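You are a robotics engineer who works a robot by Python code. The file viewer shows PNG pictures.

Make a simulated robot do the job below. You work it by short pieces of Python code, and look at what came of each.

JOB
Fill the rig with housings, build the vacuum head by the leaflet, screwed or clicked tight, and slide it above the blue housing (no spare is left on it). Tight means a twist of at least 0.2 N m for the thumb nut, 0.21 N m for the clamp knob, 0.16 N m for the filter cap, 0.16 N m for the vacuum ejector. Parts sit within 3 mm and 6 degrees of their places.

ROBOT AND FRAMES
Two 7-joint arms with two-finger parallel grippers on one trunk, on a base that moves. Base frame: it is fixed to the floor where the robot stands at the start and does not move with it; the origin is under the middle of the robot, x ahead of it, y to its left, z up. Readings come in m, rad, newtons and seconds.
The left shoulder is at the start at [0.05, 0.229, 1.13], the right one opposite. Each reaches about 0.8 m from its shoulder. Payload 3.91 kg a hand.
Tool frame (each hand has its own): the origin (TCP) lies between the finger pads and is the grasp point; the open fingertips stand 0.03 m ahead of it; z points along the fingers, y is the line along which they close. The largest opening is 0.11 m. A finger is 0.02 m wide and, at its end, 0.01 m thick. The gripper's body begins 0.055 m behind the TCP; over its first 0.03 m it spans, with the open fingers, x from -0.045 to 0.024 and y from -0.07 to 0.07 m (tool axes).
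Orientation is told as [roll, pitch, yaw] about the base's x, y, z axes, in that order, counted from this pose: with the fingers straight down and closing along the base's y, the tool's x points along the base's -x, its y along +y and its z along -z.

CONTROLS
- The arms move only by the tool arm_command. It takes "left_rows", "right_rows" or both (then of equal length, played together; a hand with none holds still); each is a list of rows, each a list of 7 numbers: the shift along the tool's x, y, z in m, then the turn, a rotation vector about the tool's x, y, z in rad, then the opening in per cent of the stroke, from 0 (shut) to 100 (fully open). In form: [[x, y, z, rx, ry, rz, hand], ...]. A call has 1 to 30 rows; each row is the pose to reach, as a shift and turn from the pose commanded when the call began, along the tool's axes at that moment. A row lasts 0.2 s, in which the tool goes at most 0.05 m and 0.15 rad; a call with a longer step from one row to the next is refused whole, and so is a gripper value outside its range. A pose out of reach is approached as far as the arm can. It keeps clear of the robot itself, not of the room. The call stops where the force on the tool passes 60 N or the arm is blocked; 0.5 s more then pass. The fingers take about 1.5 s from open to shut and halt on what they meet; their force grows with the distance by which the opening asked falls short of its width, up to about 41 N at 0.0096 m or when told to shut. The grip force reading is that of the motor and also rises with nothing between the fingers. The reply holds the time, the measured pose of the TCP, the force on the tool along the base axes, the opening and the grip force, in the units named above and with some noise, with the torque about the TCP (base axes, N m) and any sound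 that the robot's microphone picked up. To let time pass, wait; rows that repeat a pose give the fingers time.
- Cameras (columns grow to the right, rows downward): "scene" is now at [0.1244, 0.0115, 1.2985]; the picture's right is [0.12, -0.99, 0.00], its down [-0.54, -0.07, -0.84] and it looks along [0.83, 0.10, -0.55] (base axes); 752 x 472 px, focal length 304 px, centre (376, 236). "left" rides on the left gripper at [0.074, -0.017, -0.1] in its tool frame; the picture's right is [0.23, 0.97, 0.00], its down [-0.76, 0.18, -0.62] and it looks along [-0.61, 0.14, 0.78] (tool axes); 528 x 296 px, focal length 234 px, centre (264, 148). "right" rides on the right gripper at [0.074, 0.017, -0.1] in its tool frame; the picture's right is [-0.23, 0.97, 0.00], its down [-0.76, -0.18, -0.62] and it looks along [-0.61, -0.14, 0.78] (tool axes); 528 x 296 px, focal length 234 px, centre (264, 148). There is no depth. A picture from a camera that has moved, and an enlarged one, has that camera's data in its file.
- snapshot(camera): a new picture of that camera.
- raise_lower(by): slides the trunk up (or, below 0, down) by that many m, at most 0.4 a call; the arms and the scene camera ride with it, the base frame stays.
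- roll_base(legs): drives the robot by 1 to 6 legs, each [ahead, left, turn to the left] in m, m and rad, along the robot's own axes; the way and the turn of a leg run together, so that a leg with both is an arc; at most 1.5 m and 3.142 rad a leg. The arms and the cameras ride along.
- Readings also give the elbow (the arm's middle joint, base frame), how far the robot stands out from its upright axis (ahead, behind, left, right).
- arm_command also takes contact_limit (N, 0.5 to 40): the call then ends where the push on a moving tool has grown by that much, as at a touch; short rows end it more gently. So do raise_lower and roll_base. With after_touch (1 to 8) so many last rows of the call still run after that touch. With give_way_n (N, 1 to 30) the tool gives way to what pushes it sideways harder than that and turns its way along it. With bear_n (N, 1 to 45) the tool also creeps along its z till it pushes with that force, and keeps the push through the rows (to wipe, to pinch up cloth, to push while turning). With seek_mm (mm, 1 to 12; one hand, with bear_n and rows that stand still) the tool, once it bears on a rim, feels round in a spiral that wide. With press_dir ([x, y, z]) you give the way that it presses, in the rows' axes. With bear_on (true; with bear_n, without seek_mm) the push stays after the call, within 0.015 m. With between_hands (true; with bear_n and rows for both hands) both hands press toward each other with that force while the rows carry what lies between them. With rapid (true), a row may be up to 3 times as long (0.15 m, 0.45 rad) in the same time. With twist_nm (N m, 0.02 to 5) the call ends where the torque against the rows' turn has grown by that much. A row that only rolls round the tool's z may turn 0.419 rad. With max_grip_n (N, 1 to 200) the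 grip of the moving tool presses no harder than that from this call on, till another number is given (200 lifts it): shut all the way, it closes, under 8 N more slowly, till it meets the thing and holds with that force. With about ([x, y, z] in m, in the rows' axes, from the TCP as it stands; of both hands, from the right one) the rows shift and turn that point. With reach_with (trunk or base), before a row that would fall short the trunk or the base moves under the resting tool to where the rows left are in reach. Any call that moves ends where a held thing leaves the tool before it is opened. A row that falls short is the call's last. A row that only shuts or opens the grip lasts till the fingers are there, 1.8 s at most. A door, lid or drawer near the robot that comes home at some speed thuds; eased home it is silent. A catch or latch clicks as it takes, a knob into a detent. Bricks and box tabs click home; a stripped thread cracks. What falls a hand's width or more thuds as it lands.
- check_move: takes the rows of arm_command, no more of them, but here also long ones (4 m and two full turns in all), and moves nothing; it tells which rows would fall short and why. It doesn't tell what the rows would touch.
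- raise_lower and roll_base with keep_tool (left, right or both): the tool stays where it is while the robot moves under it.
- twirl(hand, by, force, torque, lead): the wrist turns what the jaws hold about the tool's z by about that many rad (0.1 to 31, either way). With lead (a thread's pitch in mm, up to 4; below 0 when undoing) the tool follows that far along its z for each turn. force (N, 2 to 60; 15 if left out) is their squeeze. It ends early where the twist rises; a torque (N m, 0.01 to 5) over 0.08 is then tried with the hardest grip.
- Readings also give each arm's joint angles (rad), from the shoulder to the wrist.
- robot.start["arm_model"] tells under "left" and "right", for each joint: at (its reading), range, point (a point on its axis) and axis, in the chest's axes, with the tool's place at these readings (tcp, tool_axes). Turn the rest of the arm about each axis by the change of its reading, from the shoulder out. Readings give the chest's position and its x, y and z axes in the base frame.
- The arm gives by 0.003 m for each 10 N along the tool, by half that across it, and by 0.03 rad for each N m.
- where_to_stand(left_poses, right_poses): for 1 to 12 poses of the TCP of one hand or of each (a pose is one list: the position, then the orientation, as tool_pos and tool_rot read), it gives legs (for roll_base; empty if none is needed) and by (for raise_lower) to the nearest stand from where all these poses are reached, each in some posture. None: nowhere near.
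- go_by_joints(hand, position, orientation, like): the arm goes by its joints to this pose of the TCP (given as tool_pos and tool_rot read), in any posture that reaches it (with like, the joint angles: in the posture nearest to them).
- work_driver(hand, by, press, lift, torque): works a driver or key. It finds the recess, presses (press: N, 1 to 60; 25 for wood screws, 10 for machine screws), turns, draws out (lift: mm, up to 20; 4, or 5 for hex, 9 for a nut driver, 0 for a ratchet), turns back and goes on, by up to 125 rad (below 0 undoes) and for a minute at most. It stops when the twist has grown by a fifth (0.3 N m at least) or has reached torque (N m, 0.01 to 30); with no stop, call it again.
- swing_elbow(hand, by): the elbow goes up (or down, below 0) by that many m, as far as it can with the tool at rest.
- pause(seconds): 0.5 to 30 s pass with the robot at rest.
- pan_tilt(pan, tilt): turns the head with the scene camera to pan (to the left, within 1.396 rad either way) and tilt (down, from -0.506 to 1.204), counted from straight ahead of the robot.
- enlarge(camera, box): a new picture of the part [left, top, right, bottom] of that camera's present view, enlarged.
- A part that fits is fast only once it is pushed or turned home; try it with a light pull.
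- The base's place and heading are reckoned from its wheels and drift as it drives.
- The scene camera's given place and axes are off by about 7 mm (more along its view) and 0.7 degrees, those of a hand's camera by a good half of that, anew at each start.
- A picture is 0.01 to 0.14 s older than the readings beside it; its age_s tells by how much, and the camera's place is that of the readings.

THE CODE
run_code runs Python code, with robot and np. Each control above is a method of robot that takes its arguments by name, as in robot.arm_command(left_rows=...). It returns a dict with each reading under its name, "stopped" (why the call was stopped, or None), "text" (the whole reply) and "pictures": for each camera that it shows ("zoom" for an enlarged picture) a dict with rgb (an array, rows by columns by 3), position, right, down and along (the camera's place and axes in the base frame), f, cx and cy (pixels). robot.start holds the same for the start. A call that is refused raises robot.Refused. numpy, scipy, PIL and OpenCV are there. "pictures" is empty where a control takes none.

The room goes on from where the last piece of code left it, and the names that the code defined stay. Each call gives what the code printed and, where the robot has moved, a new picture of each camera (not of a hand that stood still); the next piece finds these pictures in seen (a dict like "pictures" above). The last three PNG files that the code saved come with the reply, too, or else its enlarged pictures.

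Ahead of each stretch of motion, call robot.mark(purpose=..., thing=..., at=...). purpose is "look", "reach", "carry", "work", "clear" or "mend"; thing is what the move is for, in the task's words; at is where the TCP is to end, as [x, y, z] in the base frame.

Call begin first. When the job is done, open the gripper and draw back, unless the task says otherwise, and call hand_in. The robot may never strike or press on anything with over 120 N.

Request:
begin()

```text
The code runs in /workdir/runs/start0.
t: 0.0
left_tool_pos: [0.4995, 0.1629, 1.1242]
left_tool_rot: [0.0, 0.002, 0.003]
left_ft_force: [0.5, -0.4, 0.6]
left_moment: [0.03, -0.04, -0.01]
left_finger_gap: 0.1099
left_grasp_force: 0.2
left_joint angles: [1.986, 0.56, -1.613, 1.415, -1.246, 1.799, -2.255]
left_elbow: [0.3004, 0.3776, 1.2406]
right_tool_pos: [0.3331, -0.1185, 1.1099]
right_tool_rot: [0.002, 0.001, -0.005]
right_ft_force: [-0.2, 0.5, 0.5]
right_moment: [-0.03, 0.02, 0.02]
right_finger_gap: 0.1101
right_grasp_force: 0.0
right_joint angles: [1.791, 0.637, -1.206, 2.063, -1.159, 1.908, -1.609]
right_elbow: [0.3022, -0.3984, 1.1951]
trunk travel left (down, up): [-0.35, 0.153]
robot x, y, heading: [-0.0027, -0.0015, -0.003]
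stands out: [0.547, 0.295, 0.44, 0.465]
chest position: [0.0001, -0.0, 1.1295]
chest axes: [[1.0, 0.0, 0.0], [0.0, 1.0, 0.0], [0.0, 0.0, 1.0]]
head pan, tilt: [0.12, 0.579]
at 0 s; pictures: scene, right, left
```

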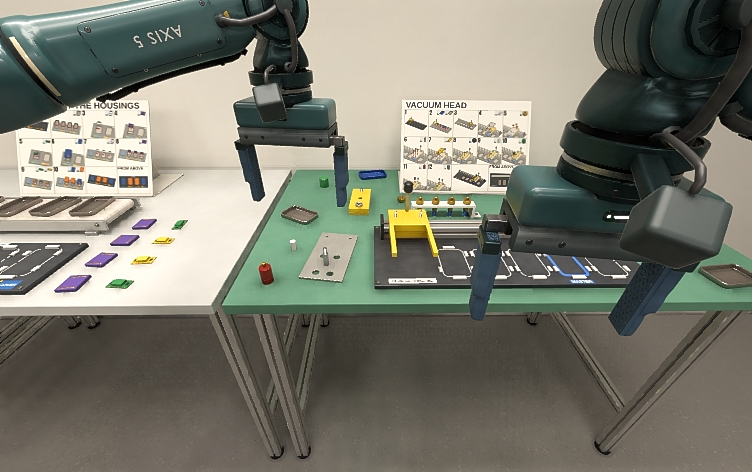

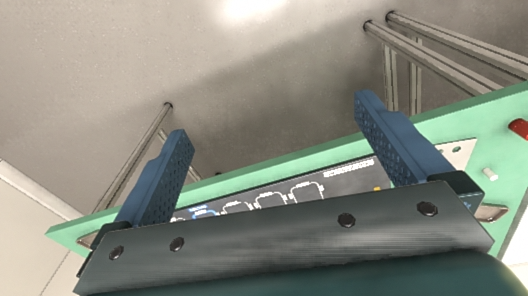

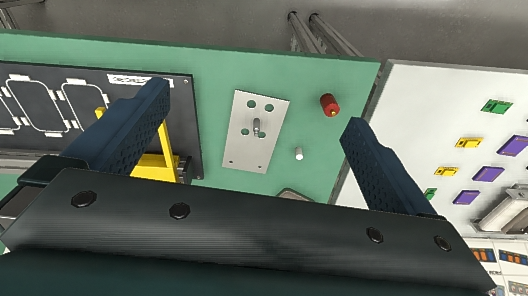

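```python
import json, time
from PIL import Image
print(robot.start.keys())
print(robot.start['text'] if 'text' in robot.start else '')
print(json.dumps(robot.start['arm_model'],indent=0)[:5000])
print({k:(v if k!='rgb' else v.shape) for k,v in robot.start['pictures']['scene'].items()})
r=robot.enlarge(camera='scene',box=[396,95,540,200])
print(r['text'])
print({k:(v if k!='rgb' else v.shape) for k,v in r['pictures']['zoom'].items()})
r=robot.enlarge(camera='scene',box=[250,160,490,310])
r=robot.enlarge(camera='scene',box=[10,95,170,200])
```

```text
dict_keys(['stopped', 'text', 't', 'left_tool_pos', 'left_tool_rot', 'left_ft_force', 'left_moment', 'left_finger_gap', 'left_grasp_force', 'left_joint angles', 'left_elbow', 'right_tool_pos', 'right_tool_rot', 'right_ft_force', 'right_moment', 'right_finger_gap', 'right_grasp_force', 'right_joint angles', 'right_elbow', 'trunk travel left (down, up)', 'robot x, y, heading', 'stands out', 'chest position', 'chest axes', 'head pan, tilt', 'pictures', 'arm_model'])
t: 0.0
left_tool_pos: [0.4995, 0.1629, 1.1242]
left_tool_rot: [0.0, 0.002, 0.003]
left_ft_force: [0.5, -0.4, 0.6]
left_moment: [0.03, -0.04, -0.01]
left_finger_gap: 0.1099
left_grasp_force: 0.2
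left_joint angles: [1.986, 0.56, -1.613, 1.415, -1.246, 1.799, -2.255]
left_elbow: [0.3004, 0.3776, 1.2406]
right_tool_pos: [0.3331, -0.1185, 1.1099]
right_tool_rot: [0.002, 0.001, -0.005]
right_ft_force: [-0.2, 0.5, 0.5]
right_moment: [-0.03, 0.02, 0.02]
right_finger_gap: 0.1101
right_grasp_force: 0.0
right_joint angles: [1.791, 0.637, -1.206, 2.063, -1.159, 1.908, -1.609]
right_elbow: [0.3022, -0.3984, 1.1951]
trunk travel left (down, up): [-0.35, 0.153]
robot x, y, heading: [-0.0027, -0.0015, -0.003]
stands out: [0.547, 0.295, 0.44, 0.465]
chest position: [0.0001, -0.0, 1.1295]
chest axes: [[1.0, 0.0, 0.0], [0.0, 1.0, 0.0], [0.0, 0.0, 1.0]]
head pan, tilt: [0.12, 0.579]
{
"left": {
"at": [
1.98601,
0.55973,
-1.61199,
1.41476,
-1.24617,
1.79961,
-2.25444
],
"range": [
[
-1.15192,
2.96706
],
[
-0.40143,
2.56563
],
[
-2.56563,
2.56563
],
[
0.03491,
2.51327
],
[
-2.86234,
2.86234
],
[
-2.00713,
2.00713
],
[
-3.00197,
3.00197
]
],
"point": [
[
0.05,
0.1646,
0.0
],
[
0.05,
0.229,
0.0
],
[
0.1221,
0.2784,
0.0318
],
[
0.3004,
0.3767,
0.1095
],
[
0.3733,
0.3174,
0.1375
],
[
0.4991,
0.1636,
0.1839
],
[
0.4991,
0.1636,
0.1289
]
],
"axis": [
[
0.0,
-1.0,
0.0
],
[
-0.4034,
0.0,
0.915
],
[
-0.7754,
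-0.531,
-0.3419
],
[
0.3831,
0.0349,
-0.9231
],
[
-0.6165,
0.7539,
-0.2273
],
[
0.7742,
0.633,
-0.0003
],
[
-0.0001,
0.0006,
1.0
]
],
"slides": [
false,
false,
false,
false,
false,
false,
false
],
"tcp": [
0.4991,
0.1635,
-0.0061
],
"tool_axes": [
[
-1.0,
-0.0017,
-0.0001
],
[
-0.0017,
1.0,
-0.0006
],
[
0.0001,
-0.0006,
-1.0
]
]
},
"right": {
"at": [
1.79141,
0.6367,
-1.20532,
2.06246,
-1.15907,
1.9073,
-1.60832
],
"range": [
[
-1.15192,
2.96706
],
[
-0.40143,
2.56563
],
[
-2.56563,
2.56563
],
[
0.03491,
2.51327
],
[
-2.86234,
2.86234
],
[
-2.00713,
2.00713
],
[
-3.00197,
3.00197
]
],
"point": [
[
0.05,
-0.1646,
0.0
],
[
0.05,
-0.229,
0.0
],
[
0.123,
-0.2843,
0.0164
],
[
0.3025,
-0.3983,
0.064
],
[
0.3244,
-0.3112,
0.1033
],
[
0.3322,
-0.1189,
0.1709
],
[
0.3322,
-0.1188,
0.1159
]
],
"axis": [
[
0.0,
-1.0,
0.0
],
[
0.2188,
0.0,
-0.9758
],
[
0.7846,
-0.5945,
0.176
],
[
-0.4117,
-0.2874,
0.8648
],
[
0.0383,
0.9427,
0.3315
],
[
-0.9992,
0.0404,
0.0004
],
[
-0.0003,
0.0014,
-1.0
]
],
"slides": [
false,
false,
false,
false,
false,
false,
false
],
"tcp": [
0.3321,
-0.1186,
-0.0191
],
"tool_axes": [
[
-1.0,
0.0029,
0.0003
],
[
0.0029,
1.0,
0.0014
],
[
-0.0003,
0.0014,
-1.0
]
]
}
}
{'position': array([0.1244, 0.0115, 1.2985]), 'right': array([ 0.1198, -0.9928,  0.    ]), 'down': array([-0.5432, -0.0656, -0.837 ]), 'along': array([ 0.831 ,  0.1003, -0.5472]), 'f': 303.6, 'cx': 376.0, 'cy': 236.0, 'age_s': 0.048, 'rgb': (472, 752, 3)}
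4.50 times; it has an f, cx and cy of its own
{'position': array([0.1244, 0.0115, 1.2985]), 'right': array([ 0.1198, -0.9928,  0.    ]), 'down': array([-0.5432, -0.0656, -0.837 ]), 'along': array([ 0.831 ,  0.1003, -0.5472]), 'f': 1364.9, 'cx': -37.6, 'cy': 633.8, 'age_s': 0.048, 'rgb': (472, 752, 3)}
at 0 s; pictures: 002_zoom.png, 003_zoom.png, 004_zoom.png
```

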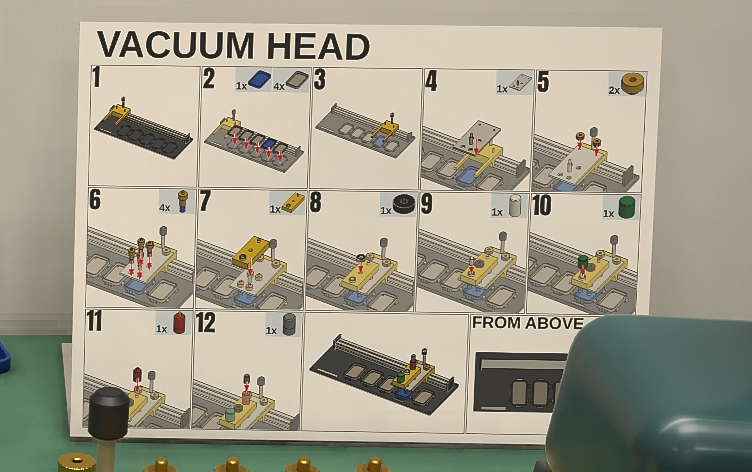

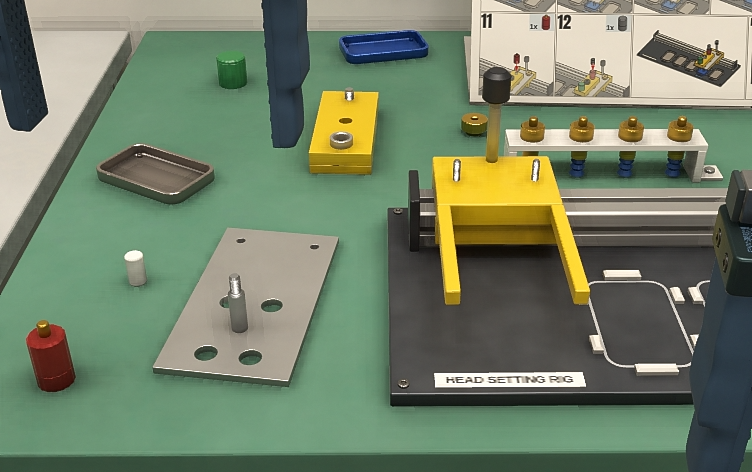

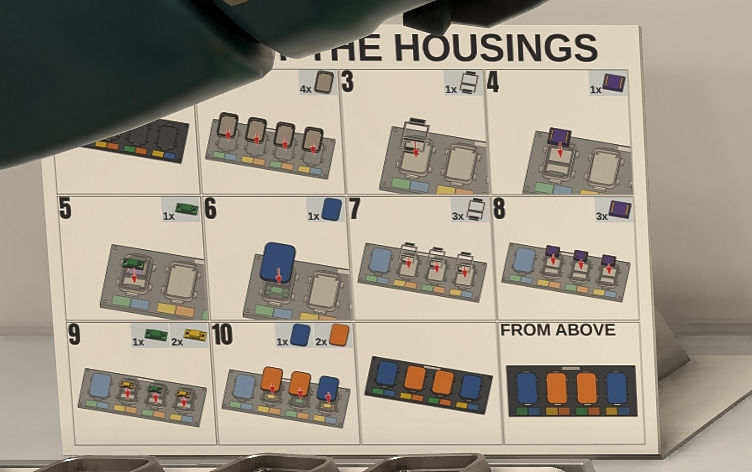

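```python
r=robot.enlarge(camera='scene',box=[408,106,476,149])
r=robot.enlarge(camera='scene',box=[465,106,533,149])
r=robot.enlarge(camera='scene',box=[404,134,472,177])
```

```text
at 0 s; pictures: 005_zoom.png, 006_zoom.png, 007_zoom.png
```

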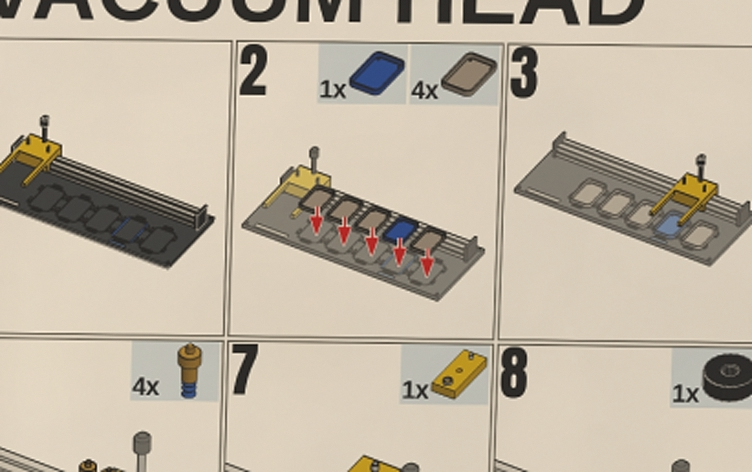

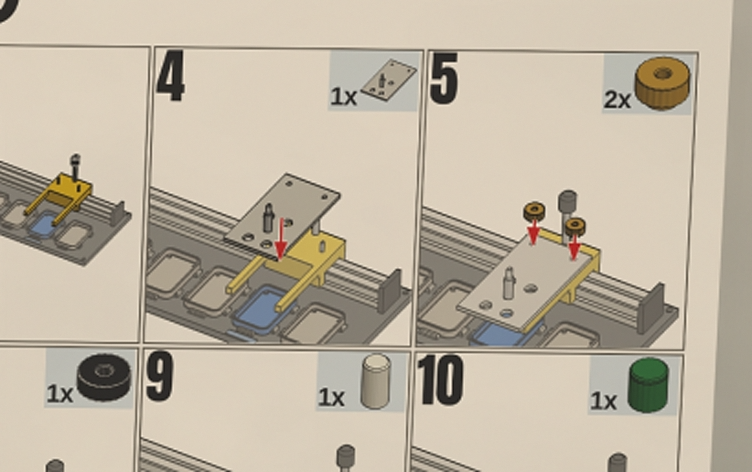

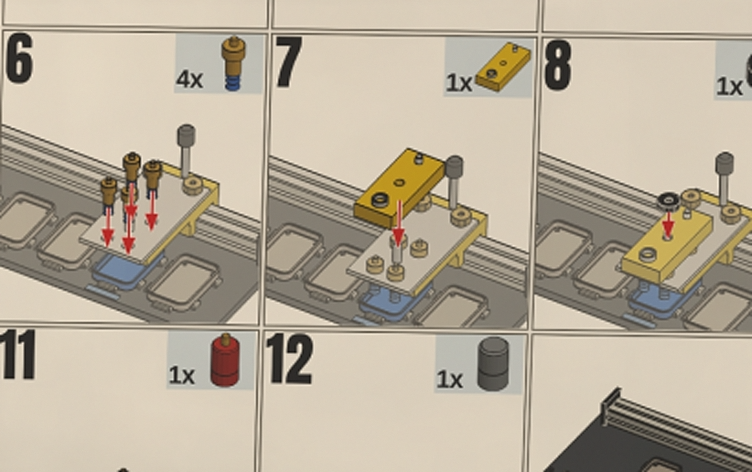

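```python
r=robot.enlarge(camera='scene',box=[465,134,533,177])
r=robot.enlarge(camera='scene',box=[404,156,472,199])
r=robot.enlarge(camera='scene',box=[452,156,520,199])
```

```text
at 0 s; pictures: 008_zoom.png, 009_zoom.png, 010_zoom.png
```

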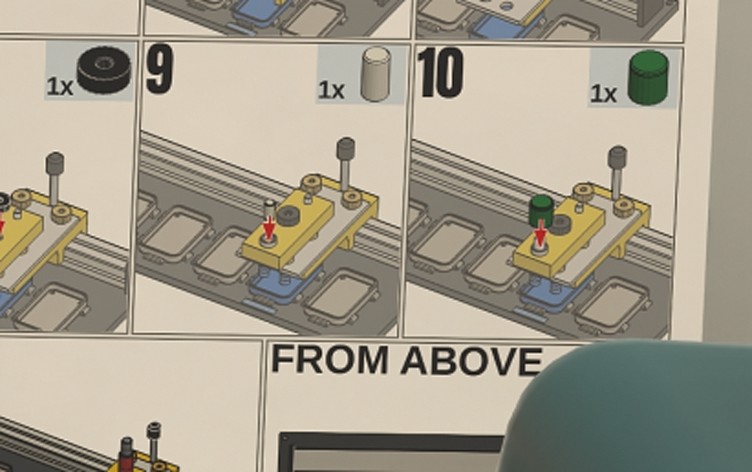

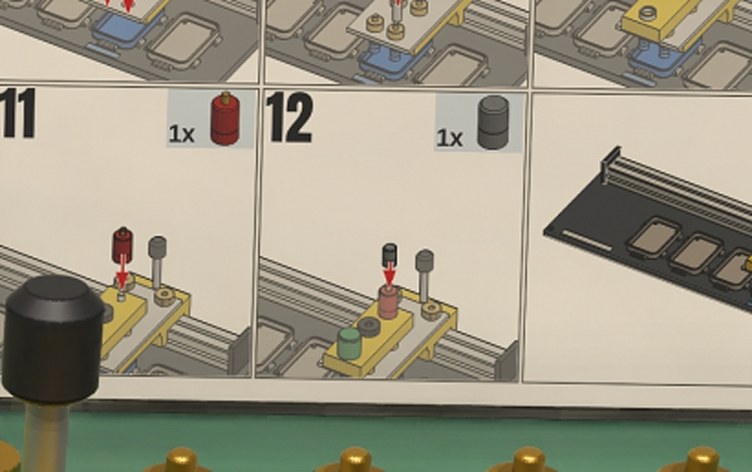

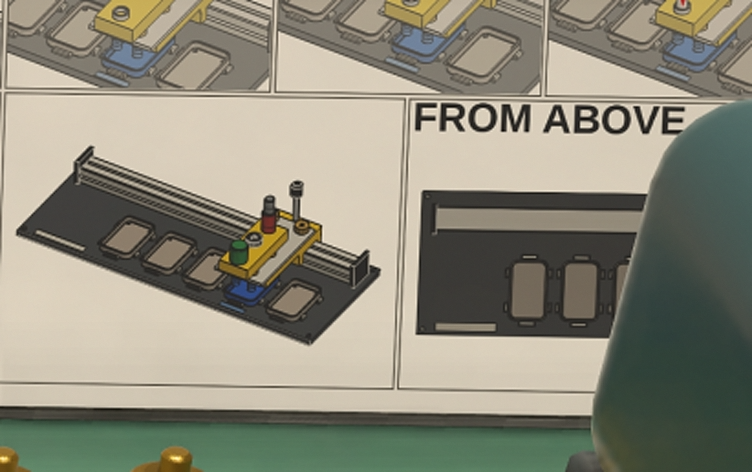

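```python
from scipy.spatial.transform import Rotation as Rot
import cv2, os
def ray(p,u,v):
    d=np.array(p['along'])+np.array(p['right'])*(u-p['cx'])/p['f']+np.array(p['down'])*(v-p['cy'])/p['f']
    return np.array(p['position']),d/np.linalg.norm(d)
def onz(p,u,v,z):
    o,d=ray(p,u,v); return o+d*(z-o[2])/d[2]
def proj(p,X):
    d=np.array(X)-np.array(p['position']); z=d@np.array(p['along'])
    return np.array([p['cx']+p['f']*(d@np.array(p['right']))/z,p['cy']+p['f']*(d@np.array(p['down']))/z])
def tri(*obs):
    A=np.zeros((3,3));b=np.zeros(3);R=[]
    for p,u,v in obs:
        o,d=ray(p,u,v);M=np.eye(3)-np.outer(d,d);A+=M;b+=M@o;R.append((o,M))
    X=np.linalg.solve(A,b)
    return X,[float(np.linalg.norm(M@(X-o))) for o,M in R]
np.set_printoptions(precision=4,suppress=True,linewidth=160)
Z={}
def zoom(cam,box,name=None):
    r=robot.enlarge(camera=cam,box=[int(b) for b in box]); p=r['pictures']['zoom']
    if name: Z[name]=p
    return p
a=zoom('scene',[560,190,752,310],'sR')
b=zoom('left',[170,60,370,190],'l0')
c=zoom('scene',[250,215,400,310],'s0')
```

```text
at 0 s; pictures: 011_zoom.png, 012_zoom.png, 013_zoom.png
```

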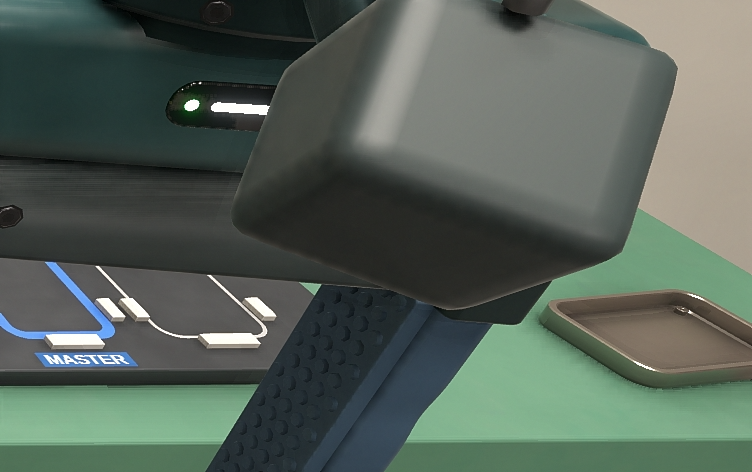

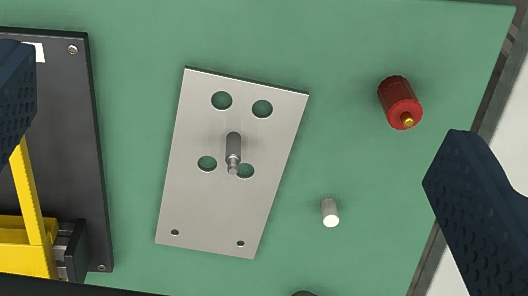

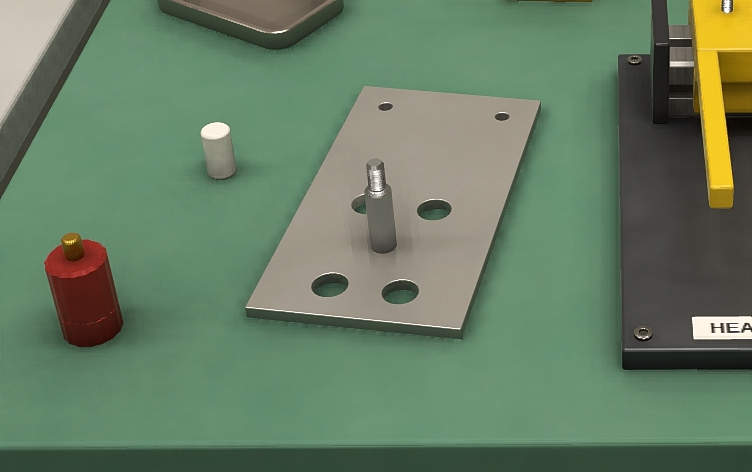

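```python
s,l=Z['s0'],Z['l0']
for n,(a,b) in dict(nl=((247,308),(308,95)),nr=((463,329),(185,68)),fr=((541,100),(155,243)),fl=((364,86),(254,259)),
   h1=((385,106),(240.5,243)),h2=((502,116),(175,232)),hn1=((330,284),(262,108.5)),hn2=((400,291),(221.5,101)),stud=((375,162),(233,170)),
   filt=((215.5,130),(331.5,220)),ej=((71,238),(408,122)),scr=((643,332),(72,49)),scr2=((634,59),(101.5,267))).items():
    print(n,*tri((s,*a),(l,*b)))
```

```text
nl [0.5884 0.2281 0.878 ] [0.0020976019840572282, 0.002097601984057185]
nr [0.591  0.1376 0.8734] [0.0005644419384294672, 0.0005644419384294911]
fr [0.7624 0.1356 0.8761] [0.001777289478962794, 0.001777289478962732]
fl [0.7514 0.2243 0.8856] [0.0010520795546217886, 0.0010520795546216627]
h1 [0.7354 0.2088 0.8852] [0.0006513811084507562, 0.0006513811084508388]
h2 [0.7422 0.1515 0.8788] [0.0011872215667970481, 0.0011872215667970718]
hn1 [0.6059 0.1977 0.8797] [0.001394888722331859, 0.0013948887223319605]
hn2 [0.6082 0.168  0.8769] [0.0012513416618627922, 0.0012513416618628154]
stud [0.6323 0.1819 0.9262] [8.603663335503246e-05, 8.603663335501648e-05]
filt [0.6739 0.2696 0.9076] [0.0006961775298143109, 0.0006961775298141634]
ej [0.5706 0.2871 0.9233] [0.00307981387165305, 0.0030798138716528977]
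scr [0.5921 0.0616 0.8791] [0.0007693158777823705, 0.0007693158777824467]
scr2 [0.7987 0.0919 0.8816] [0.001927873278749339, 0.0019278732787493126]
at 0 s; pictures: none, as the robot has not moved
```

```python
S0=robot.start['pictures']['scene']
for n,(u,v,z) in dict(tab_nl=(222,306,.87),tab_fl=(296,170,.87),tab_nr=(752,305,.87),blue=(372,174,.88),green=(324,182,.885),mani=(360,200,.89),grey1=(299,214,.88),
  nut1=(401,198,.88),knob=(408,186,1.0),cup1=(420,201,.91),cup4=(468,201,.91),rig_nl=(374,284,.88),rig_fl=(374,227,.88),rig_nr=(657,284,.88),grey2=(728,275,.88),
  leaf_l=(400,192,.87),leaf_r=(530,195,.87),master=(582,281,.88),leg1=(303,456,0),leg2=(602,450,0),leg3=(532,322,0),leg4=(325,324,0)).items():
    print(n,onz(S0,u,v,z))
r=robot.where_to_stand(left_poses=[[1.0,0.15,0.89,0,0,0],[0.57,0.29,0.9,0,0,0]])
print(r['text'])
print(robot.check_move(left_rows=[[-0.25,0,0.22,0,0,0,100],[-0.3,0,0.22,0,0,0,100],[-0.35,0,0.22,0,0,0,100]])['text'])
```

```text
tab_nl [0.4978 0.3523 0.87  ]
tab_fl [1.2008 0.4528 0.87  ]
tab_nr [ 0.6217 -0.6533  0.87  ]
blue [1.1703 0.1525 0.88  ]
green [1.0661 0.3043 0.885 ]
mani [0.9352 0.1578 0.89  ]
grey1 [0.8469 0.3184 0.88  ]
nut1 [0.9841 0.0368 0.88  ]
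knob [0.8048 0.0162 1.    ]
cup1 [ 0.9096 -0.0195  0.91  ]
cup4 [ 0.926  -0.1548  0.91  ]
rig_nl [0.5828 0.0709 0.88  ]
rig_fl [0.8024 0.0987 0.88  ]
rig_nr [ 0.6516 -0.499   0.88  ]
grey2 [ 0.6998 -0.6655  0.88  ]
leaf_l [1.0492 0.043  0.87  ]
leaf_r [ 1.0769 -0.3778  0.87  ]
master [ 0.643 -0.352  0.88 ]
leg1 [0.5842 0.3396 0.    ]
leg2 [ 0.7379 -0.7707  0.    ]
leg3 [ 1.3474 -0.6978  0.    ]
leg4 [1.1987 0.4193 0.    ]
legs: [[0.375, -0.15, 0.0], [0.0, 0.0, -0.524]]
by: 0.0
left hand would fall short: row 1, 2, 3 (row 1: the arm is stretched; short by 0.122 m and 0.0 rad; no clear posture reaches the last pose from here; it does with the base 0.3 m ahead and 0.0 to the left; with reach_with the robot looks for a place from which the rows are in reach)
at 0 s; pictures: scene
```

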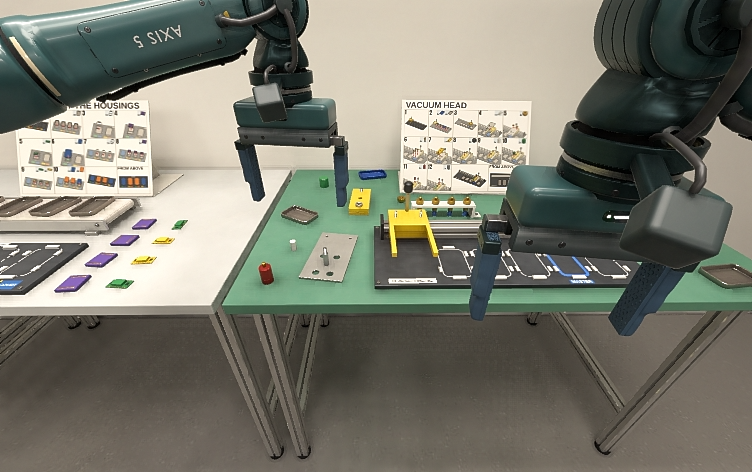

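```python
for i in range(3):
    r=robot.snapshot(camera='left'); p=r['pictures']['left']; print(r.keys(), p['position'],p['along'],p['right'])
print(r['text'])
for pitch in [0,-0.3,-0.5,-0.7,-0.9]:
    r=robot.where_to_stand(left_poses=[[1.17,0.15,0.895,0,pitch,0.12]])
    print(pitch,r['text'].replace('\n',' '))
for x in [1.0,1.04,1.07,1.1,1.13]:
    r=robot.where_to_stand(left_poses=[[x,0.15,0.895,0,0,0.12]])
    print(x,r['text'].replace('\n',' '))
```

```text
dict_keys(['stopped', 'text', 'taken', 'pictures']) [0.4249 0.1456 1.2242] [ 0.6057  0.1414 -0.7831] [-0.2296  0.9733 -0.0018]
dict_keys(['stopped', 'text', 'taken', 'pictures']) [0.4249 0.1456 1.2242] [ 0.6057  0.1414 -0.7831] [-0.2296  0.9733 -0.0018]
dict_keys(['stopped', 'text', 'taken', 'pictures']) [0.4249 0.1456 1.2242] [ 0.6057  0.1414 -0.7831] [-0.2296  0.9733 -0.0018]
taken
0 legs: None by: None
-0.3 legs: [[0.375, -0.075, 0.0], [0.0, 0.0, -1.047]] by: -0.2
-0.5 legs: [[0.375, -0.075, 0.0], [0.0, 0.0, -1.047]] by: -0.2
-0.7 legs: [[0.375, -0.075, 0.0], [0.0, 0.0, -1.047]] by: -0.2
-0.9 legs: [[0.375, -0.15, 0.0], [0.0, 0.0, -0.524]] by: -0.1
1.0 legs: [[0.375, -0.15, 0.0], [0.0, 0.0, -0.524]] by: 0.0
1.04 legs: [[0.375, -0.075, 0.0], [0.0, 0.0, -1.047]] by: -0.2
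1.07 legs: [[0.375, -0.075, 0.0], [0.0, 0.0, -1.047]] by: -0.2
1.1 legs: [[0.375, -0.075, 0.0], [0.0, 0.0, -1.047]] by: -0.2
1.13 legs: [[0.375, -0.075, 0.0], [0.0, 0.0, -1.047]] by: -0.2
at 0 s; pictures: scene
```

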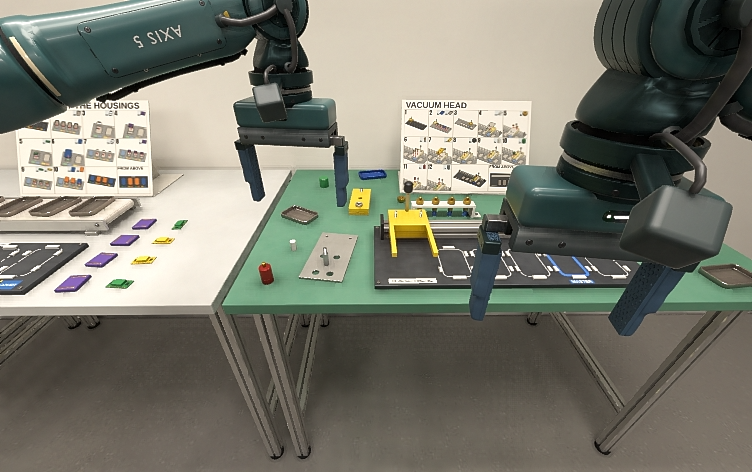

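```python
R0=np.diag([-1.,1,-1])
def RM(rpy): return Rot.from_euler('xyz',rpy).as_matrix()@R0
def RPY(R): return Rot.from_matrix(R@R0).as_euler('xyz')
ST=dict(robot.start); GR={'left':100.,'right':100.}
LOG=[]
def upd(r):
    for k,v in r.items():
        if k not in('pictures',): ST[k]=v
    LOG.append({k:v for k,v in r.items() if k!='pictures'})
    return r
def pose(h): return np.array(ST[h+'_tool_pos']),RM(ST[h+'_tool_rot'])
def brief(r,hs=('left','right')):
    print('t',r.get('t'),'stopped:',r['stopped'])
    for h in hs:
        if h+'_tool_pos' in r: print(' ',h,r[h+'_tool_pos'],r[h+'_tool_rot'],'F',r[h+'_ft_force'],'M',r[h+'_moment'],'gap',r[h+'_finger_gap'],'g',r[h+'_grasp_force'],'q',r[h+'_joint angles'])
    known=('t:','left_','right_','trunk travel','robot x','stands out','chest ','head pan')
    for ln in r['text'].split('\n'):
        if not ln.startswith(known): print('  >>',ln)
def pathrows(h,wps,v=0.04,w=0.12,blend=0.03,start=None,minrows=2):
    """wps: list of (pos,R or None,grip or None). smooth rows through them"""
    p0,Q0=start if start is not None else pose(h)
    P=[p0];Q=[Q0];G=[GR[h]]
    for wp in wps:
        P.append(np.array(wp[0],float) if wp[0] is not None else P[-1]);Q.append(wp[1] if wp[1] is not None else Q[-1]);G.append(wp[2] if len(wp)>2 and wp[2] is not None else G[-1])
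    rv=[Rot.from_matrix(Q[i].T@Q[i+1]).as_rotvec() for i in range(len(P)-1)]
    L=[max(np.linalg.norm(P[i+1]-P[i])/v,np.linalg.norm(rv[i])/w,1e-3) for i in range(len(P)-1)]
    T=np.r_[0,np.cumsum(L)]
    def at(s):
        s=min(max(s,0),T[-1]); i=min(np.searchsorted(T,s,side='right')-1,len(L)-1); a=(s-T[i])/L[i]
        return P[i]+a*(P[i+1]-P[i]),Q[i]@Rot.from_rotvec(a*rv[i]).as_matrix(),G[i]+a*(G[i+1]-G[i])
    n=max(int(np.ceil(T[-1]+1.0)),minrows)
    # trapezoid timing: half speed in the first and last row
    sp=np.ones(n); 
    if n>2: sp[0]=0.5; sp[-1]=0.5
    ss=np.cumsum(sp)/sp.sum()*T[-1]
    rows=[]
    for k,s in enumerate(ss):
        p,q,g=at(s)
        b=min(blend/v,s,T[-1]-s)
        if b>1e-6: p=np.mean([at(s+x)[0] for x in np.linspace(-b,b,9)],axis=0)
        rows.append(list(Q0.T@(p-p0))+list(Rot.from_matrix(Q0.T@q).as_rotvec())+[float(np.clip(g,0,100))])
    return [[float(x) for x in r] for r in rows]
def play(rows,quiet=False,**kw):
    n=max(len(r) for r in rows.values())
    args={h+'_rows':r+[r[-1]]*(n-len(r)) for h,r in rows.items()}
    r=upd(robot.arm_command(**args,**kw))
    for h in rows: GR[h]=rows[h][-1][6]
    if not quiet: brief(r,tuple(rows))
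    return r
def go(h,wps,v=0.04,w=0.12,blend=0.03,hold=0,quiet=False,**kw):
    rows=pathrows(h,wps,v,w,blend); rows+= [rows[-1]]*hold
    return play({h:rows},quiet,**kw)
def chk(h,wps,v=0.04,w=0.12):
    print(robot.check_move(**{h+'_rows':pathrows(h,wps,v,w)[:30]})['text'])
tgt=[0.36,-0.46,1.09]
chk('right',[(tgt,RM([0,0,0.12]))])
robot.mark(purpose='look',thing='parts on the table behind the right hand',at=tgt)
r=go('right',[(tgt,RM([0,0,0.12]))])
r=upd(robot.pan_tilt(pan=-0.25,tilt=0.58)); brief(r,())
```

```text
every row is in reach
t 2.6 stopped: None
  right [0.3594, -0.4611, 1.0901] [0.001, 0.003, 0.121] F [-0.1, 0.1, -0.6] M [0.0, 0.01, 0.0] gap 0.1101 g 0.0 q [1.878, 1.459, -1.414, 1.778, -1.431, 2.018, -2.908]
  >> right joints allow a turn about the tool's z of: [5.76, 0.0]
t 3.9 stopped: None
at 4 s; pictures: scene, right
```

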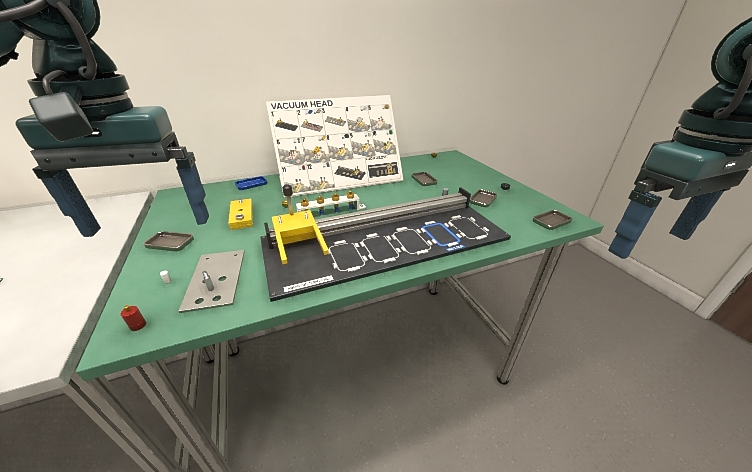

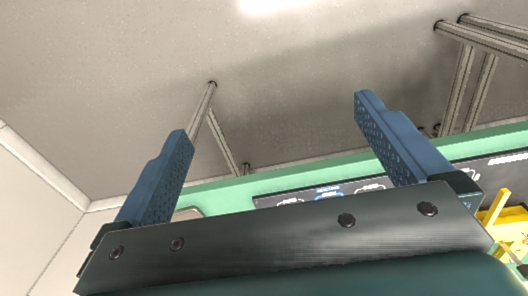

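```python
S1=seen['scene']
zoom('scene',[400,140,590,240],'s1R')
zoom('scene',[352,145,412,190],'s1leaf')
zoom('scene',[220,165,380,265],'s1M')
```

```text
at 4 s; pictures: 035_zoom.png, 036_zoom.png, 037_zoom.png
```

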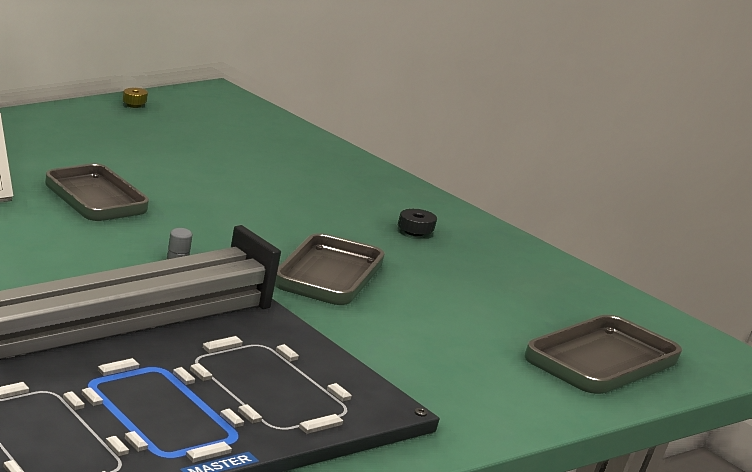

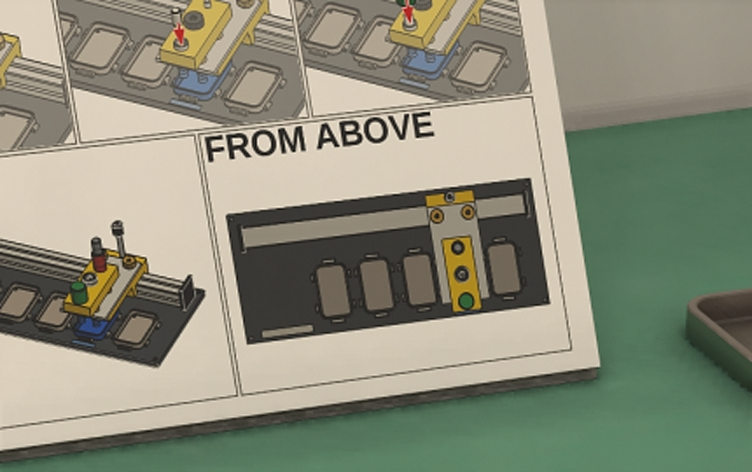

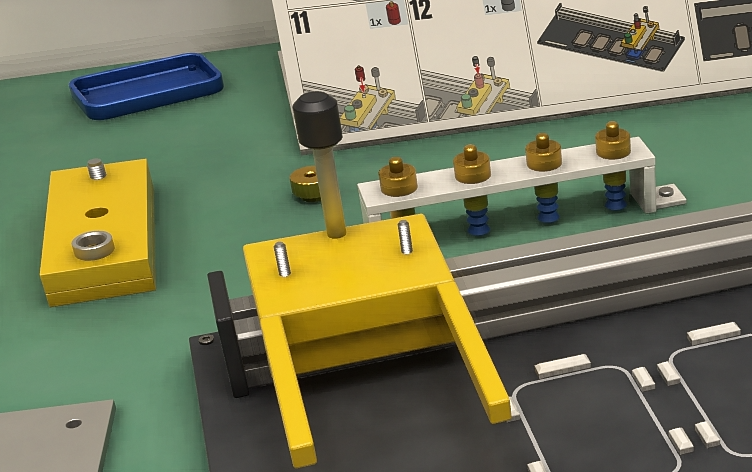

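```python
TH=0.123; TO=np.array([0.4978,0.3523])
def tf(X):
    d=np.array(X[:2])-TO; return np.array([d[0]*np.cos(TH)+d[1]*np.sin(TH),-d[0]*np.sin(TH)+d[1]*np.cos(TH)])
def wf(X,Y,z=None):
    p=TO+np.array([X*np.cos(TH)-Y*np.sin(TH),X*np.sin(TH)+Y*np.cos(TH)]); return p if z is None else np.r_[p,z]
a=Z['s1R'];m=Z['s1M']
for n,(p,u,v,z) in dict(corner_fr=(a,223,78,.87),corner_nr=(S1,602,226,.87),corner_nl=(S1,77,371,.87),nut2=(a,135,92,.882),greyA=(a,97,185,.882),greyB=(a,331,263,.882),greyC=(a,604,346,.882),knob=(a,418,215,.885),sil=(a,180,233,.90),
  nest5=(a,271,384,.88),nest4=(a,163,410,.88),rig_nr=(a,438,419,.88),blue=(m,146,80,.882),nut1=(m,310,175,.882),mani=(m,97,212,.89),cup1=(m,397,170,.92),cup4=(m,612,133,.92),handle=(m,316,100,1.0),grey1=(S1,169,240,.882),
  nest1=(S1,346,256,.88),nest2=(S1,379,248,.88),nest3=(S1,411,241,.88),leaf_r=(S1,403,181,.87)).items():
    X=onz(p,u,v,z); print(n,X,tf(X))
for n,(u,v,z) in dict(green=(324,182,.885),blue=(372,174,.88),leaf_l=(400,192,.87),leaf_r=(530,195,.87),ej=(266,273,.89)).items(): print(n,tf(onz(S0,u,v,z)))
print(tf([0,0]),tf([0.375,-0.075]),tf([0.375,-0.15]))
print(ST['stands out'],ST['robot x, y, heading'])
```

```text
corner_fr [ 1.359  -0.7162  0.87  ] [ 0.7236 -1.1661]
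corner_nr [ 0.6537 -0.7927  0.87  ] [ 0.0142 -1.1555]
corner_nl [0.5037 0.3527 0.87  ] [ 0.0059 -0.0003]
nut2 [ 1.3033 -0.5819  0.882 ] [ 0.6848 -1.026 ]
greyA [ 1.0685 -0.4435  0.882 ] [ 0.4688 -0.8598]
greyB [ 0.8732 -0.5621  0.882 ] [ 0.2603 -0.9536]
greyC [ 0.7081 -0.6762  0.882 ] [ 0.0825 -1.0465]
knob [ 0.9325 -0.6793  0.885 ] [ 0.3049 -1.0772]
sil [ 0.9188 -0.4518  0.9   ] [ 0.3191 -0.8497]
nest5 [ 0.7224 -0.4281  0.88  ] [ 0.1272 -0.802 ]
nest4 [ 0.7107 -0.345   0.88  ] [ 0.1257 -0.7181]
rig_nr [ 0.6577 -0.5099  0.88  ] [ 0.0529 -0.8753]
blue [1.1768 0.152  0.882 ] [ 0.6493 -0.2821]
nut1 [0.9887 0.0364 0.882 ] [ 0.4485 -0.3738]
mani [0.9532 0.1599 0.89  ] [ 0.4283 -0.2468]
cup1 [ 0.9037 -0.0188  0.92  ] [ 0.3573 -0.4181]
cup4 [ 0.9225 -0.1504  0.92  ] [ 0.3598 -0.551 ]
handle [0.8295 0.0158 1.    ] [ 0.2879 -0.3746]
grey1 [0.8478 0.3163 0.882 ] [ 0.3429 -0.0787]
nest1 [ 0.6783 -0.0947  0.88  ] [ 0.1243 -0.4657]
nest2 [ 0.6902 -0.1759  0.88  ] [ 0.1261 -0.5478]
nest3 [ 0.6994 -0.2597  0.88  ] [ 0.125  -0.6321]
leaf_r [ 1.081  -0.3676  0.87  ] [ 0.4904 -0.786 ]
green [ 0.5581 -0.1174]
blue [ 0.6429 -0.2808]
leaf_l [ 0.5093 -0.3746]
leaf_r [ 0.4852 -0.7956]
ej [ 0.073  -0.0658]
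[-0.5373 -0.2886] [-0.1743 -0.409 ] [-0.1835 -0.4834]
[0.547, 0.295, 0.44, 0.591] [-0.0027, -0.0015, -0.003]
at 4 s; pictures: none, as the robot has not moved
```

```python
def stand(r):
    if r.get('legs') is None: return None
    x,y,h=ST['robot x, y, heading']
    for a,l,t in r['legs']:
        x+=a*np.cos(h)-l*np.sin(h); y+=a*np.sin(h)+l*np.cos(h); h+=t
    return tf([x,y]),round(h-TH,3),r['by']
for nm,h,P in [('nut2','right',(0.685,-1.026)),('nut2','left',(0.685,-1.026)),('blue','left',(0.645,-0.28)),('green','left',(0.558,-0.117)),('greyA','right',(0.469,-0.86))]:
    for pitch in [0,-0.1,-0.2,-0.3]:
        for yaw in [0.12,1.2,-1.0]:
            Rm=Rot.from_euler('z',TH).as_matrix()@Rot.from_euler('y',pitch).as_matrix()@Rot.from_euler('z',yaw-TH).as_matrix()@R0
            r=robot.where_to_stand(**{h+'_poses':[[float(x) for x in list(wf(*P,0.905))+list(RPY(Rm))]]})
            print(nm,h,pitch,yaw,stand(r))
for u,v in [(585,247),(690,308),(700,314),(502,382),(433,293),(235,354)]: print(tf(onz(S1,u,v,0)))
for u,v in [(303,458),(276,456)]: print(tf(onz(S0,u,v,0)))
```

```text
nut2 right 0 0.12 (array([ 0.3602, -1.5378]), 1.445, 0.0)
nut2 right 0 1.2 (array([ 0.3602, -1.5378]), 1.445, 0.0)
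nut2 right 0 -1.0 (array([ 0.3602, -1.5378]), 1.445, 0.0)
nut2 right -0.1 0.12 (array([ 0.3602, -1.5378]), 1.445, 0.0)
nut2 right -0.1 1.2 (array([ 0.3602, -1.5378]), 1.445, 0.0)
nut2 right -0.1 -1.0 (array([ 0.3602, -1.5378]), 1.445, 0.0)
nut2 right -0.2 0.12 (array([ 0.2858, -1.5283]), 1.445, 0.0)
nut2 right -0.2 1.2 (array([ 0.2858, -1.5283]), 1.445, 0.0)
nut2 right -0.2 -1.0 (array([ 0.2858, -1.5283]), 1.445, 0.0)
nut2 right -0.3 0.12 (array([ 0.2858, -1.5283]), 1.445, 0.0)
nut2 right -0.3 1.2 (array([ 0.2858, -1.5283]), 1.445, 0.0)
nut2 right -0.3 -1.0 (array([ 0.2858, -1.5283]), 1.445, 0.0)
nut2 left 0 0.12 (array([ 0.2114, -1.5189]), -0.126, 0.0)
nut2 left 0 1.2 (array([ 0.2114, -1.5189]), -0.126, 0.0)
nut2 left 0 -1.0 (array([ 0.2114, -1.5189]), -0.126, 0.0)
nut2 left -0.1 0.12 (array([ 0.2114, -1.5189]), -0.126, 0.0)
nut2 left -0.1 1.2 (array([ 0.2114, -1.5189]), -0.126, 0.0)
nut2 left -0.1 -1.0 (array([ 0.2114, -1.5189]), -0.126, 0.0)
nut2 left -0.2 0.12 (array([ 0.2114, -1.5189]), -0.126, 0.0)
nut2 left -0.2 1.2 (array([ 0.2114, -1.5189]), -0.126, 0.0)
nut2 left -0.2 -1.0 (array([ 0.2114, -1.5189]), -0.126, 0.0)
nut2 left -0.3 0.12 (array([ 0.137 , -1.5095]), -0.126, 0.0)
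nut2 left -0.3 1.2 (array([ 0.137 , -1.5095]), -0.126, 0.0)
nut2 left -0.3 -1.0 (array([ 0.137 , -1.5095]), -0.126, 0.0)
blue left 0 0.12 None
blue left 0 1.2 None
blue left 0 -1.0 None
blue left -0.1 0.12 None
blue left -0.1 1.2 None
blue left -0.1 -1.0 None
blue left -0.2 0.12 (array([-0.1775, -0.4113]), -1.173, -0.2)
blue left -0.2 1.2 (array([-0.1775, -0.4113]), -1.173, -0.2)
blue left -0.2 -1.0 (array([-0.1775, -0.4113]), -1.173, -0.2)
blue left -0.3 0.12 (array([-0.1775, -0.4113]), -1.173, -0.2)
blue left -0.3 1.2 (array([-0.1775, -0.4113]), -1.173, -0.2)
blue left -0.3 -1.0 (array([-0.1775, -0.4113]), -1.173, -0.2)
green left 0 0.12 (array([-0.2237, -0.1786]), -1.173, 0.0)
green left 0 1.2 (array([-0.2237, -0.1786]), -1.173, 0.0)
green left 0 -1.0 (array([-0.2237, -0.1786]), -1.173, 0.0)
green left -0.1 0.12 (array([-0.2237, -0.1786]), -1.173, 0.0)
green left -0.1 1.2 (array([-0.2237, -0.1786]), -1.173, 0.0)
green left -0.1 -1.0 (array([-0.2237, -0.1786]), -1.173, 0.0)
green left -0.2 0.12 (array([-0.2237, -0.1786]), -1.173, 0.0)
green left -0.2 1.2 (array([-0.2237, -0.1786]), -1.173, 0.0)
green left -0.2 -1.0 (array([-0.2237, -0.1786]), -1.173, 0.0)
green left -0.3 0.12 (array([-0.2237, -0.1786]), -1.173, 0.0)
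green left -0.3 1.2 (array([-0.2237, -0.1786]), -1.173, 0.0)
green left -0.3 -1.0 (array([-0.2237, -0.1786]), -1.173, 0.0)
greyA right 0 0.12 (array([-0.122 , -0.5695]), 0.136, 0.0)
greyA right 0 1.2 (array([-0.122 , -0.5695]), 0.136, 0.0)
greyA right 0 -1.0 (array([-0.122 , -0.5695]), 0.136, 0.0)
greyA right -0.1 0.12 (array([-0.122 , -0.5695]), 0.136, 0.0)
greyA right -0.1 1.2 (array([-0.122 , -0.5695]), 0.136, 0.0)
greyA right -0.1 -1.0 (array([-0.122 , -0.5695]), 0.136, 0.0)
greyA right -0.2 0.12 (array([-0.122 , -0.5695]), 0.136, 0.0)
greyA right -0.2 1.2 (array([-0.122 , -0.5695]), 0.136, 0.0)
greyA right -0.2 -1.0 (array([-0.122 , -0.5695]), 0.136, 0.0)
greyA right -0.3 0.12 (array([-0.122 , -0.5695]), 0.136, 0.0)
greyA right -0.3 1.2 (array([-0.122 , -0.5695]), 0.136, 0.0)
greyA right -0.3 -1.0 (array([-0.122 , -0.5695]), 0.136, 0.0)
[ 0.7287 -2.4376]
[ 0.0723 -2.4528]
[ 0.0241 -2.4522]
[ 0.1052 -1.1412]
[ 0.7158 -1.1423]
[ 0.6981 -0.0216]
[ 0.0778 -0.0245]
[0.0845 0.0768]
at 4 s; pictures: scene
```

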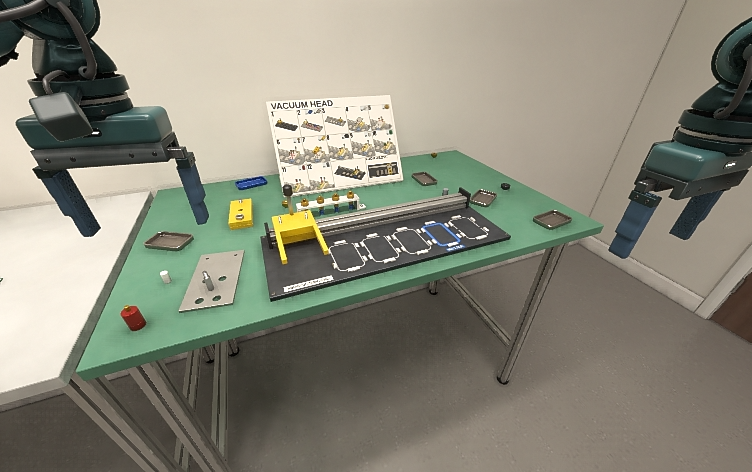

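```python
def P6(X,Y,z,R=None): return [float(x) for x in list(wf(X,Y,z))+list(RPY(R) if R is not None else [0,0,TH])]
for Y0 in [-0.55,-0.7]:
  for X in [0.40,0.44,0.47,0.50,0.53,0.56,0.6]:
    r=robot.where_to_stand(left_poses=[P6(X,Y0+0.229,0.94)],right_poses=[P6(X,Y0-0.229,0.94)])
    print(Y0,X,stand(r))
print('left only')
for Y in [-0.28,-0.45]:
  for X in [0.5,0.55,0.58,0.6,0.62,0.64,0.66]:
    r=robot.where_to_stand(left_poses=[P6(X,Y,0.89)])
    print(Y,X,stand(r))
```

```text
-0.55 0.4 (array([-0.122 , -0.5695]), 0.136, 0.0)
-0.55 0.44 (array([-0.122 , -0.5695]), 0.136, 0.0)
-0.55 0.47 (array([-0.122 , -0.5695]), 0.136, 0.0)
-0.55 0.5 None
-0.55 0.53 None
-0.55 0.56 None
-0.55 0.6 None
-0.7 0.4 (array([-0.1314, -0.6439]), -0.126, 0.0)
-0.7 0.44 (array([-0.1314, -0.6439]), -0.126, 0.0)
-0.7 0.47 (array([-0.1314, -0.6439]), -0.126, 0.0)
-0.7 0.5 None
-0.7 0.53 None
-0.7 0.56 None
-0.7 0.6 None
left only
-0.28 0.5 (array([-0.1869, -0.4857]), -0.65, 0.0)
-0.28 0.55 (array([-0.1775, -0.4113]), -1.173, -0.2)
-0.28 0.58 (array([-0.1775, -0.4113]), -1.173, -0.2)
-0.28 0.6 (array([-0.1775, -0.4113]), -1.173, -0.2)
-0.28 0.62 None
-0.28 0.64 None
-0.28 0.66 None
-0.45 0.5 (array([-0.1964, -0.5601]), -1.173, 0.0)
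-0.45 0.55 (array([-0.1964, -0.5601]), -1.173, 0.0)
-0.45 0.58 (array([-0.1964, -0.5601]), -1.173, 0.0)
-0.45 0.6 (array([-0.1964, -0.5601]), -1.173, 0.0)
-0.45 0.62 None
-0.45 0.64 None
-0.45 0.66 None
at 4 s; pictures: scene
```

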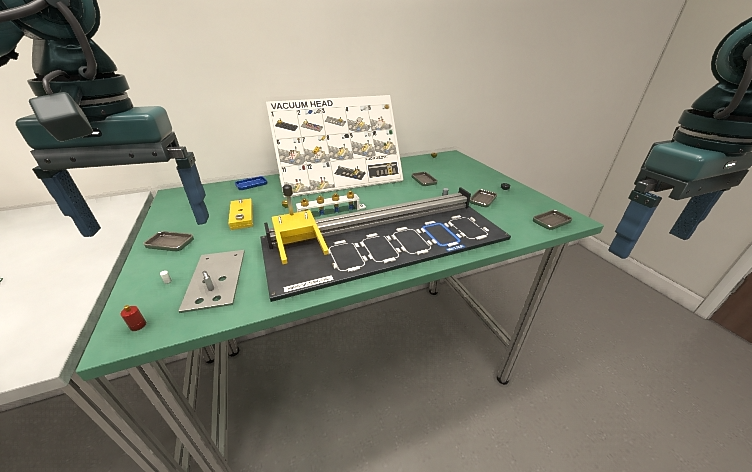

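```python
for Y in [-0.6,-0.68,-0.76,-0.85]:
  for X in [0.6,0.615,0.63,0.645,0.66]:
    r=robot.where_to_stand(left_poses=[P6(X,Y,0.93)])
    print(Y,X,stand(r))
print('right')
for Y in [-0.3,-0.4,-0.5,-0.6]:
  for X in [0.56,0.6,0.62,0.64]:
    r=robot.where_to_stand(right_poses=[P6(X,Y,0.93)])
    print(Y,X,stand(r))
zoom('scene',[225,165,279,199],'s1blue')
zoom('scene',[520,198,584,238],'s1C')
zoom('scene',[10,100,230,250],'s1hand')
```

```text
-0.6 0.6 (array([-0.1964, -0.5601]), -1.173, 0.0)
-0.6 0.615 (array([-0.1869, -0.4857]), -1.697, 0.0)
-0.6 0.63 None
-0.6 0.645 None
-0.6 0.66 None
-0.68 0.6 (array([-0.2058, -0.6345]), -1.173, 0.0)
-0.68 0.615 (array([-0.1408, -0.7183]), -1.697, -0.2)
-0.68 0.63 None
-0.68 0.645 None
-0.68 0.66 None
-0.76 0.6 (array([-0.1408, -0.7183]), -1.697, -0.2)
-0.76 0.615 (array([-0.1408, -0.7183]), -1.697, -0.2)
-0.76 0.63 (array([-0.1408, -0.7183]), -1.697, -0.2)
-0.76 0.645 (array([ 0.4346, -1.5472]), -0.126, 0.0)
-0.76 0.66 (array([ 0.4346, -1.5472]), -0.126, 0.0)
-0.85 0.6 (array([ 0.3602, -1.5378]), -0.126, 0.0)
-0.85 0.615 (array([ 0.3602, -1.5378]), -0.126, 0.0)
-0.85 0.63 (array([ 0.4346, -1.5472]), -0.126, 0.0)
-0.85 0.645 (array([ 0.4346, -1.5472]), -0.126, 0.0)
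-0.85 0.66 (array([ 0.4346, -1.5472]), -0.126, 0.0)
right
-0.3 0.56 (array([-0.1775, -0.4113]), 1.445, 0.0)
-0.3 0.6 (array([-0.1775, -0.4113]), 1.445, 0.0)
-0.3 0.62 (array([-0.1775, -0.4113]), 1.445, 0.0)
-0.3 0.64 None
-0.4 0.56 (array([-0.1775, -0.4113]), 1.445, 0.0)
-0.4 0.6 (array([-0.1775, -0.4113]), 1.445, 0.0)
-0.4 0.62 (array([-0.1775, -0.4113]), 1.445, 0.0)
-0.4 0.64 None
-0.5 0.56 (array([-0.1775, -0.4113]), 1.445, 0.0)
-0.5 0.6 (array([-0.1775, -0.4113]), 1.445, 0.0)
-0.5 0.62 (array([-0.1775, -0.4113]), 1.445, 0.0)
-0.5 0.64 None
-0.6 0.56 (array([-0.1964, -0.5601]), 0.921, 0.0)
-0.6 0.6 (array([-0.1964, -0.5601]), 1.445, 0.0)
-0.6 0.62 None
-0.6 0.64 None
at 4 s; pictures: scene, 164_zoom.png, 165_zoom.png, 166_zoom.png
```

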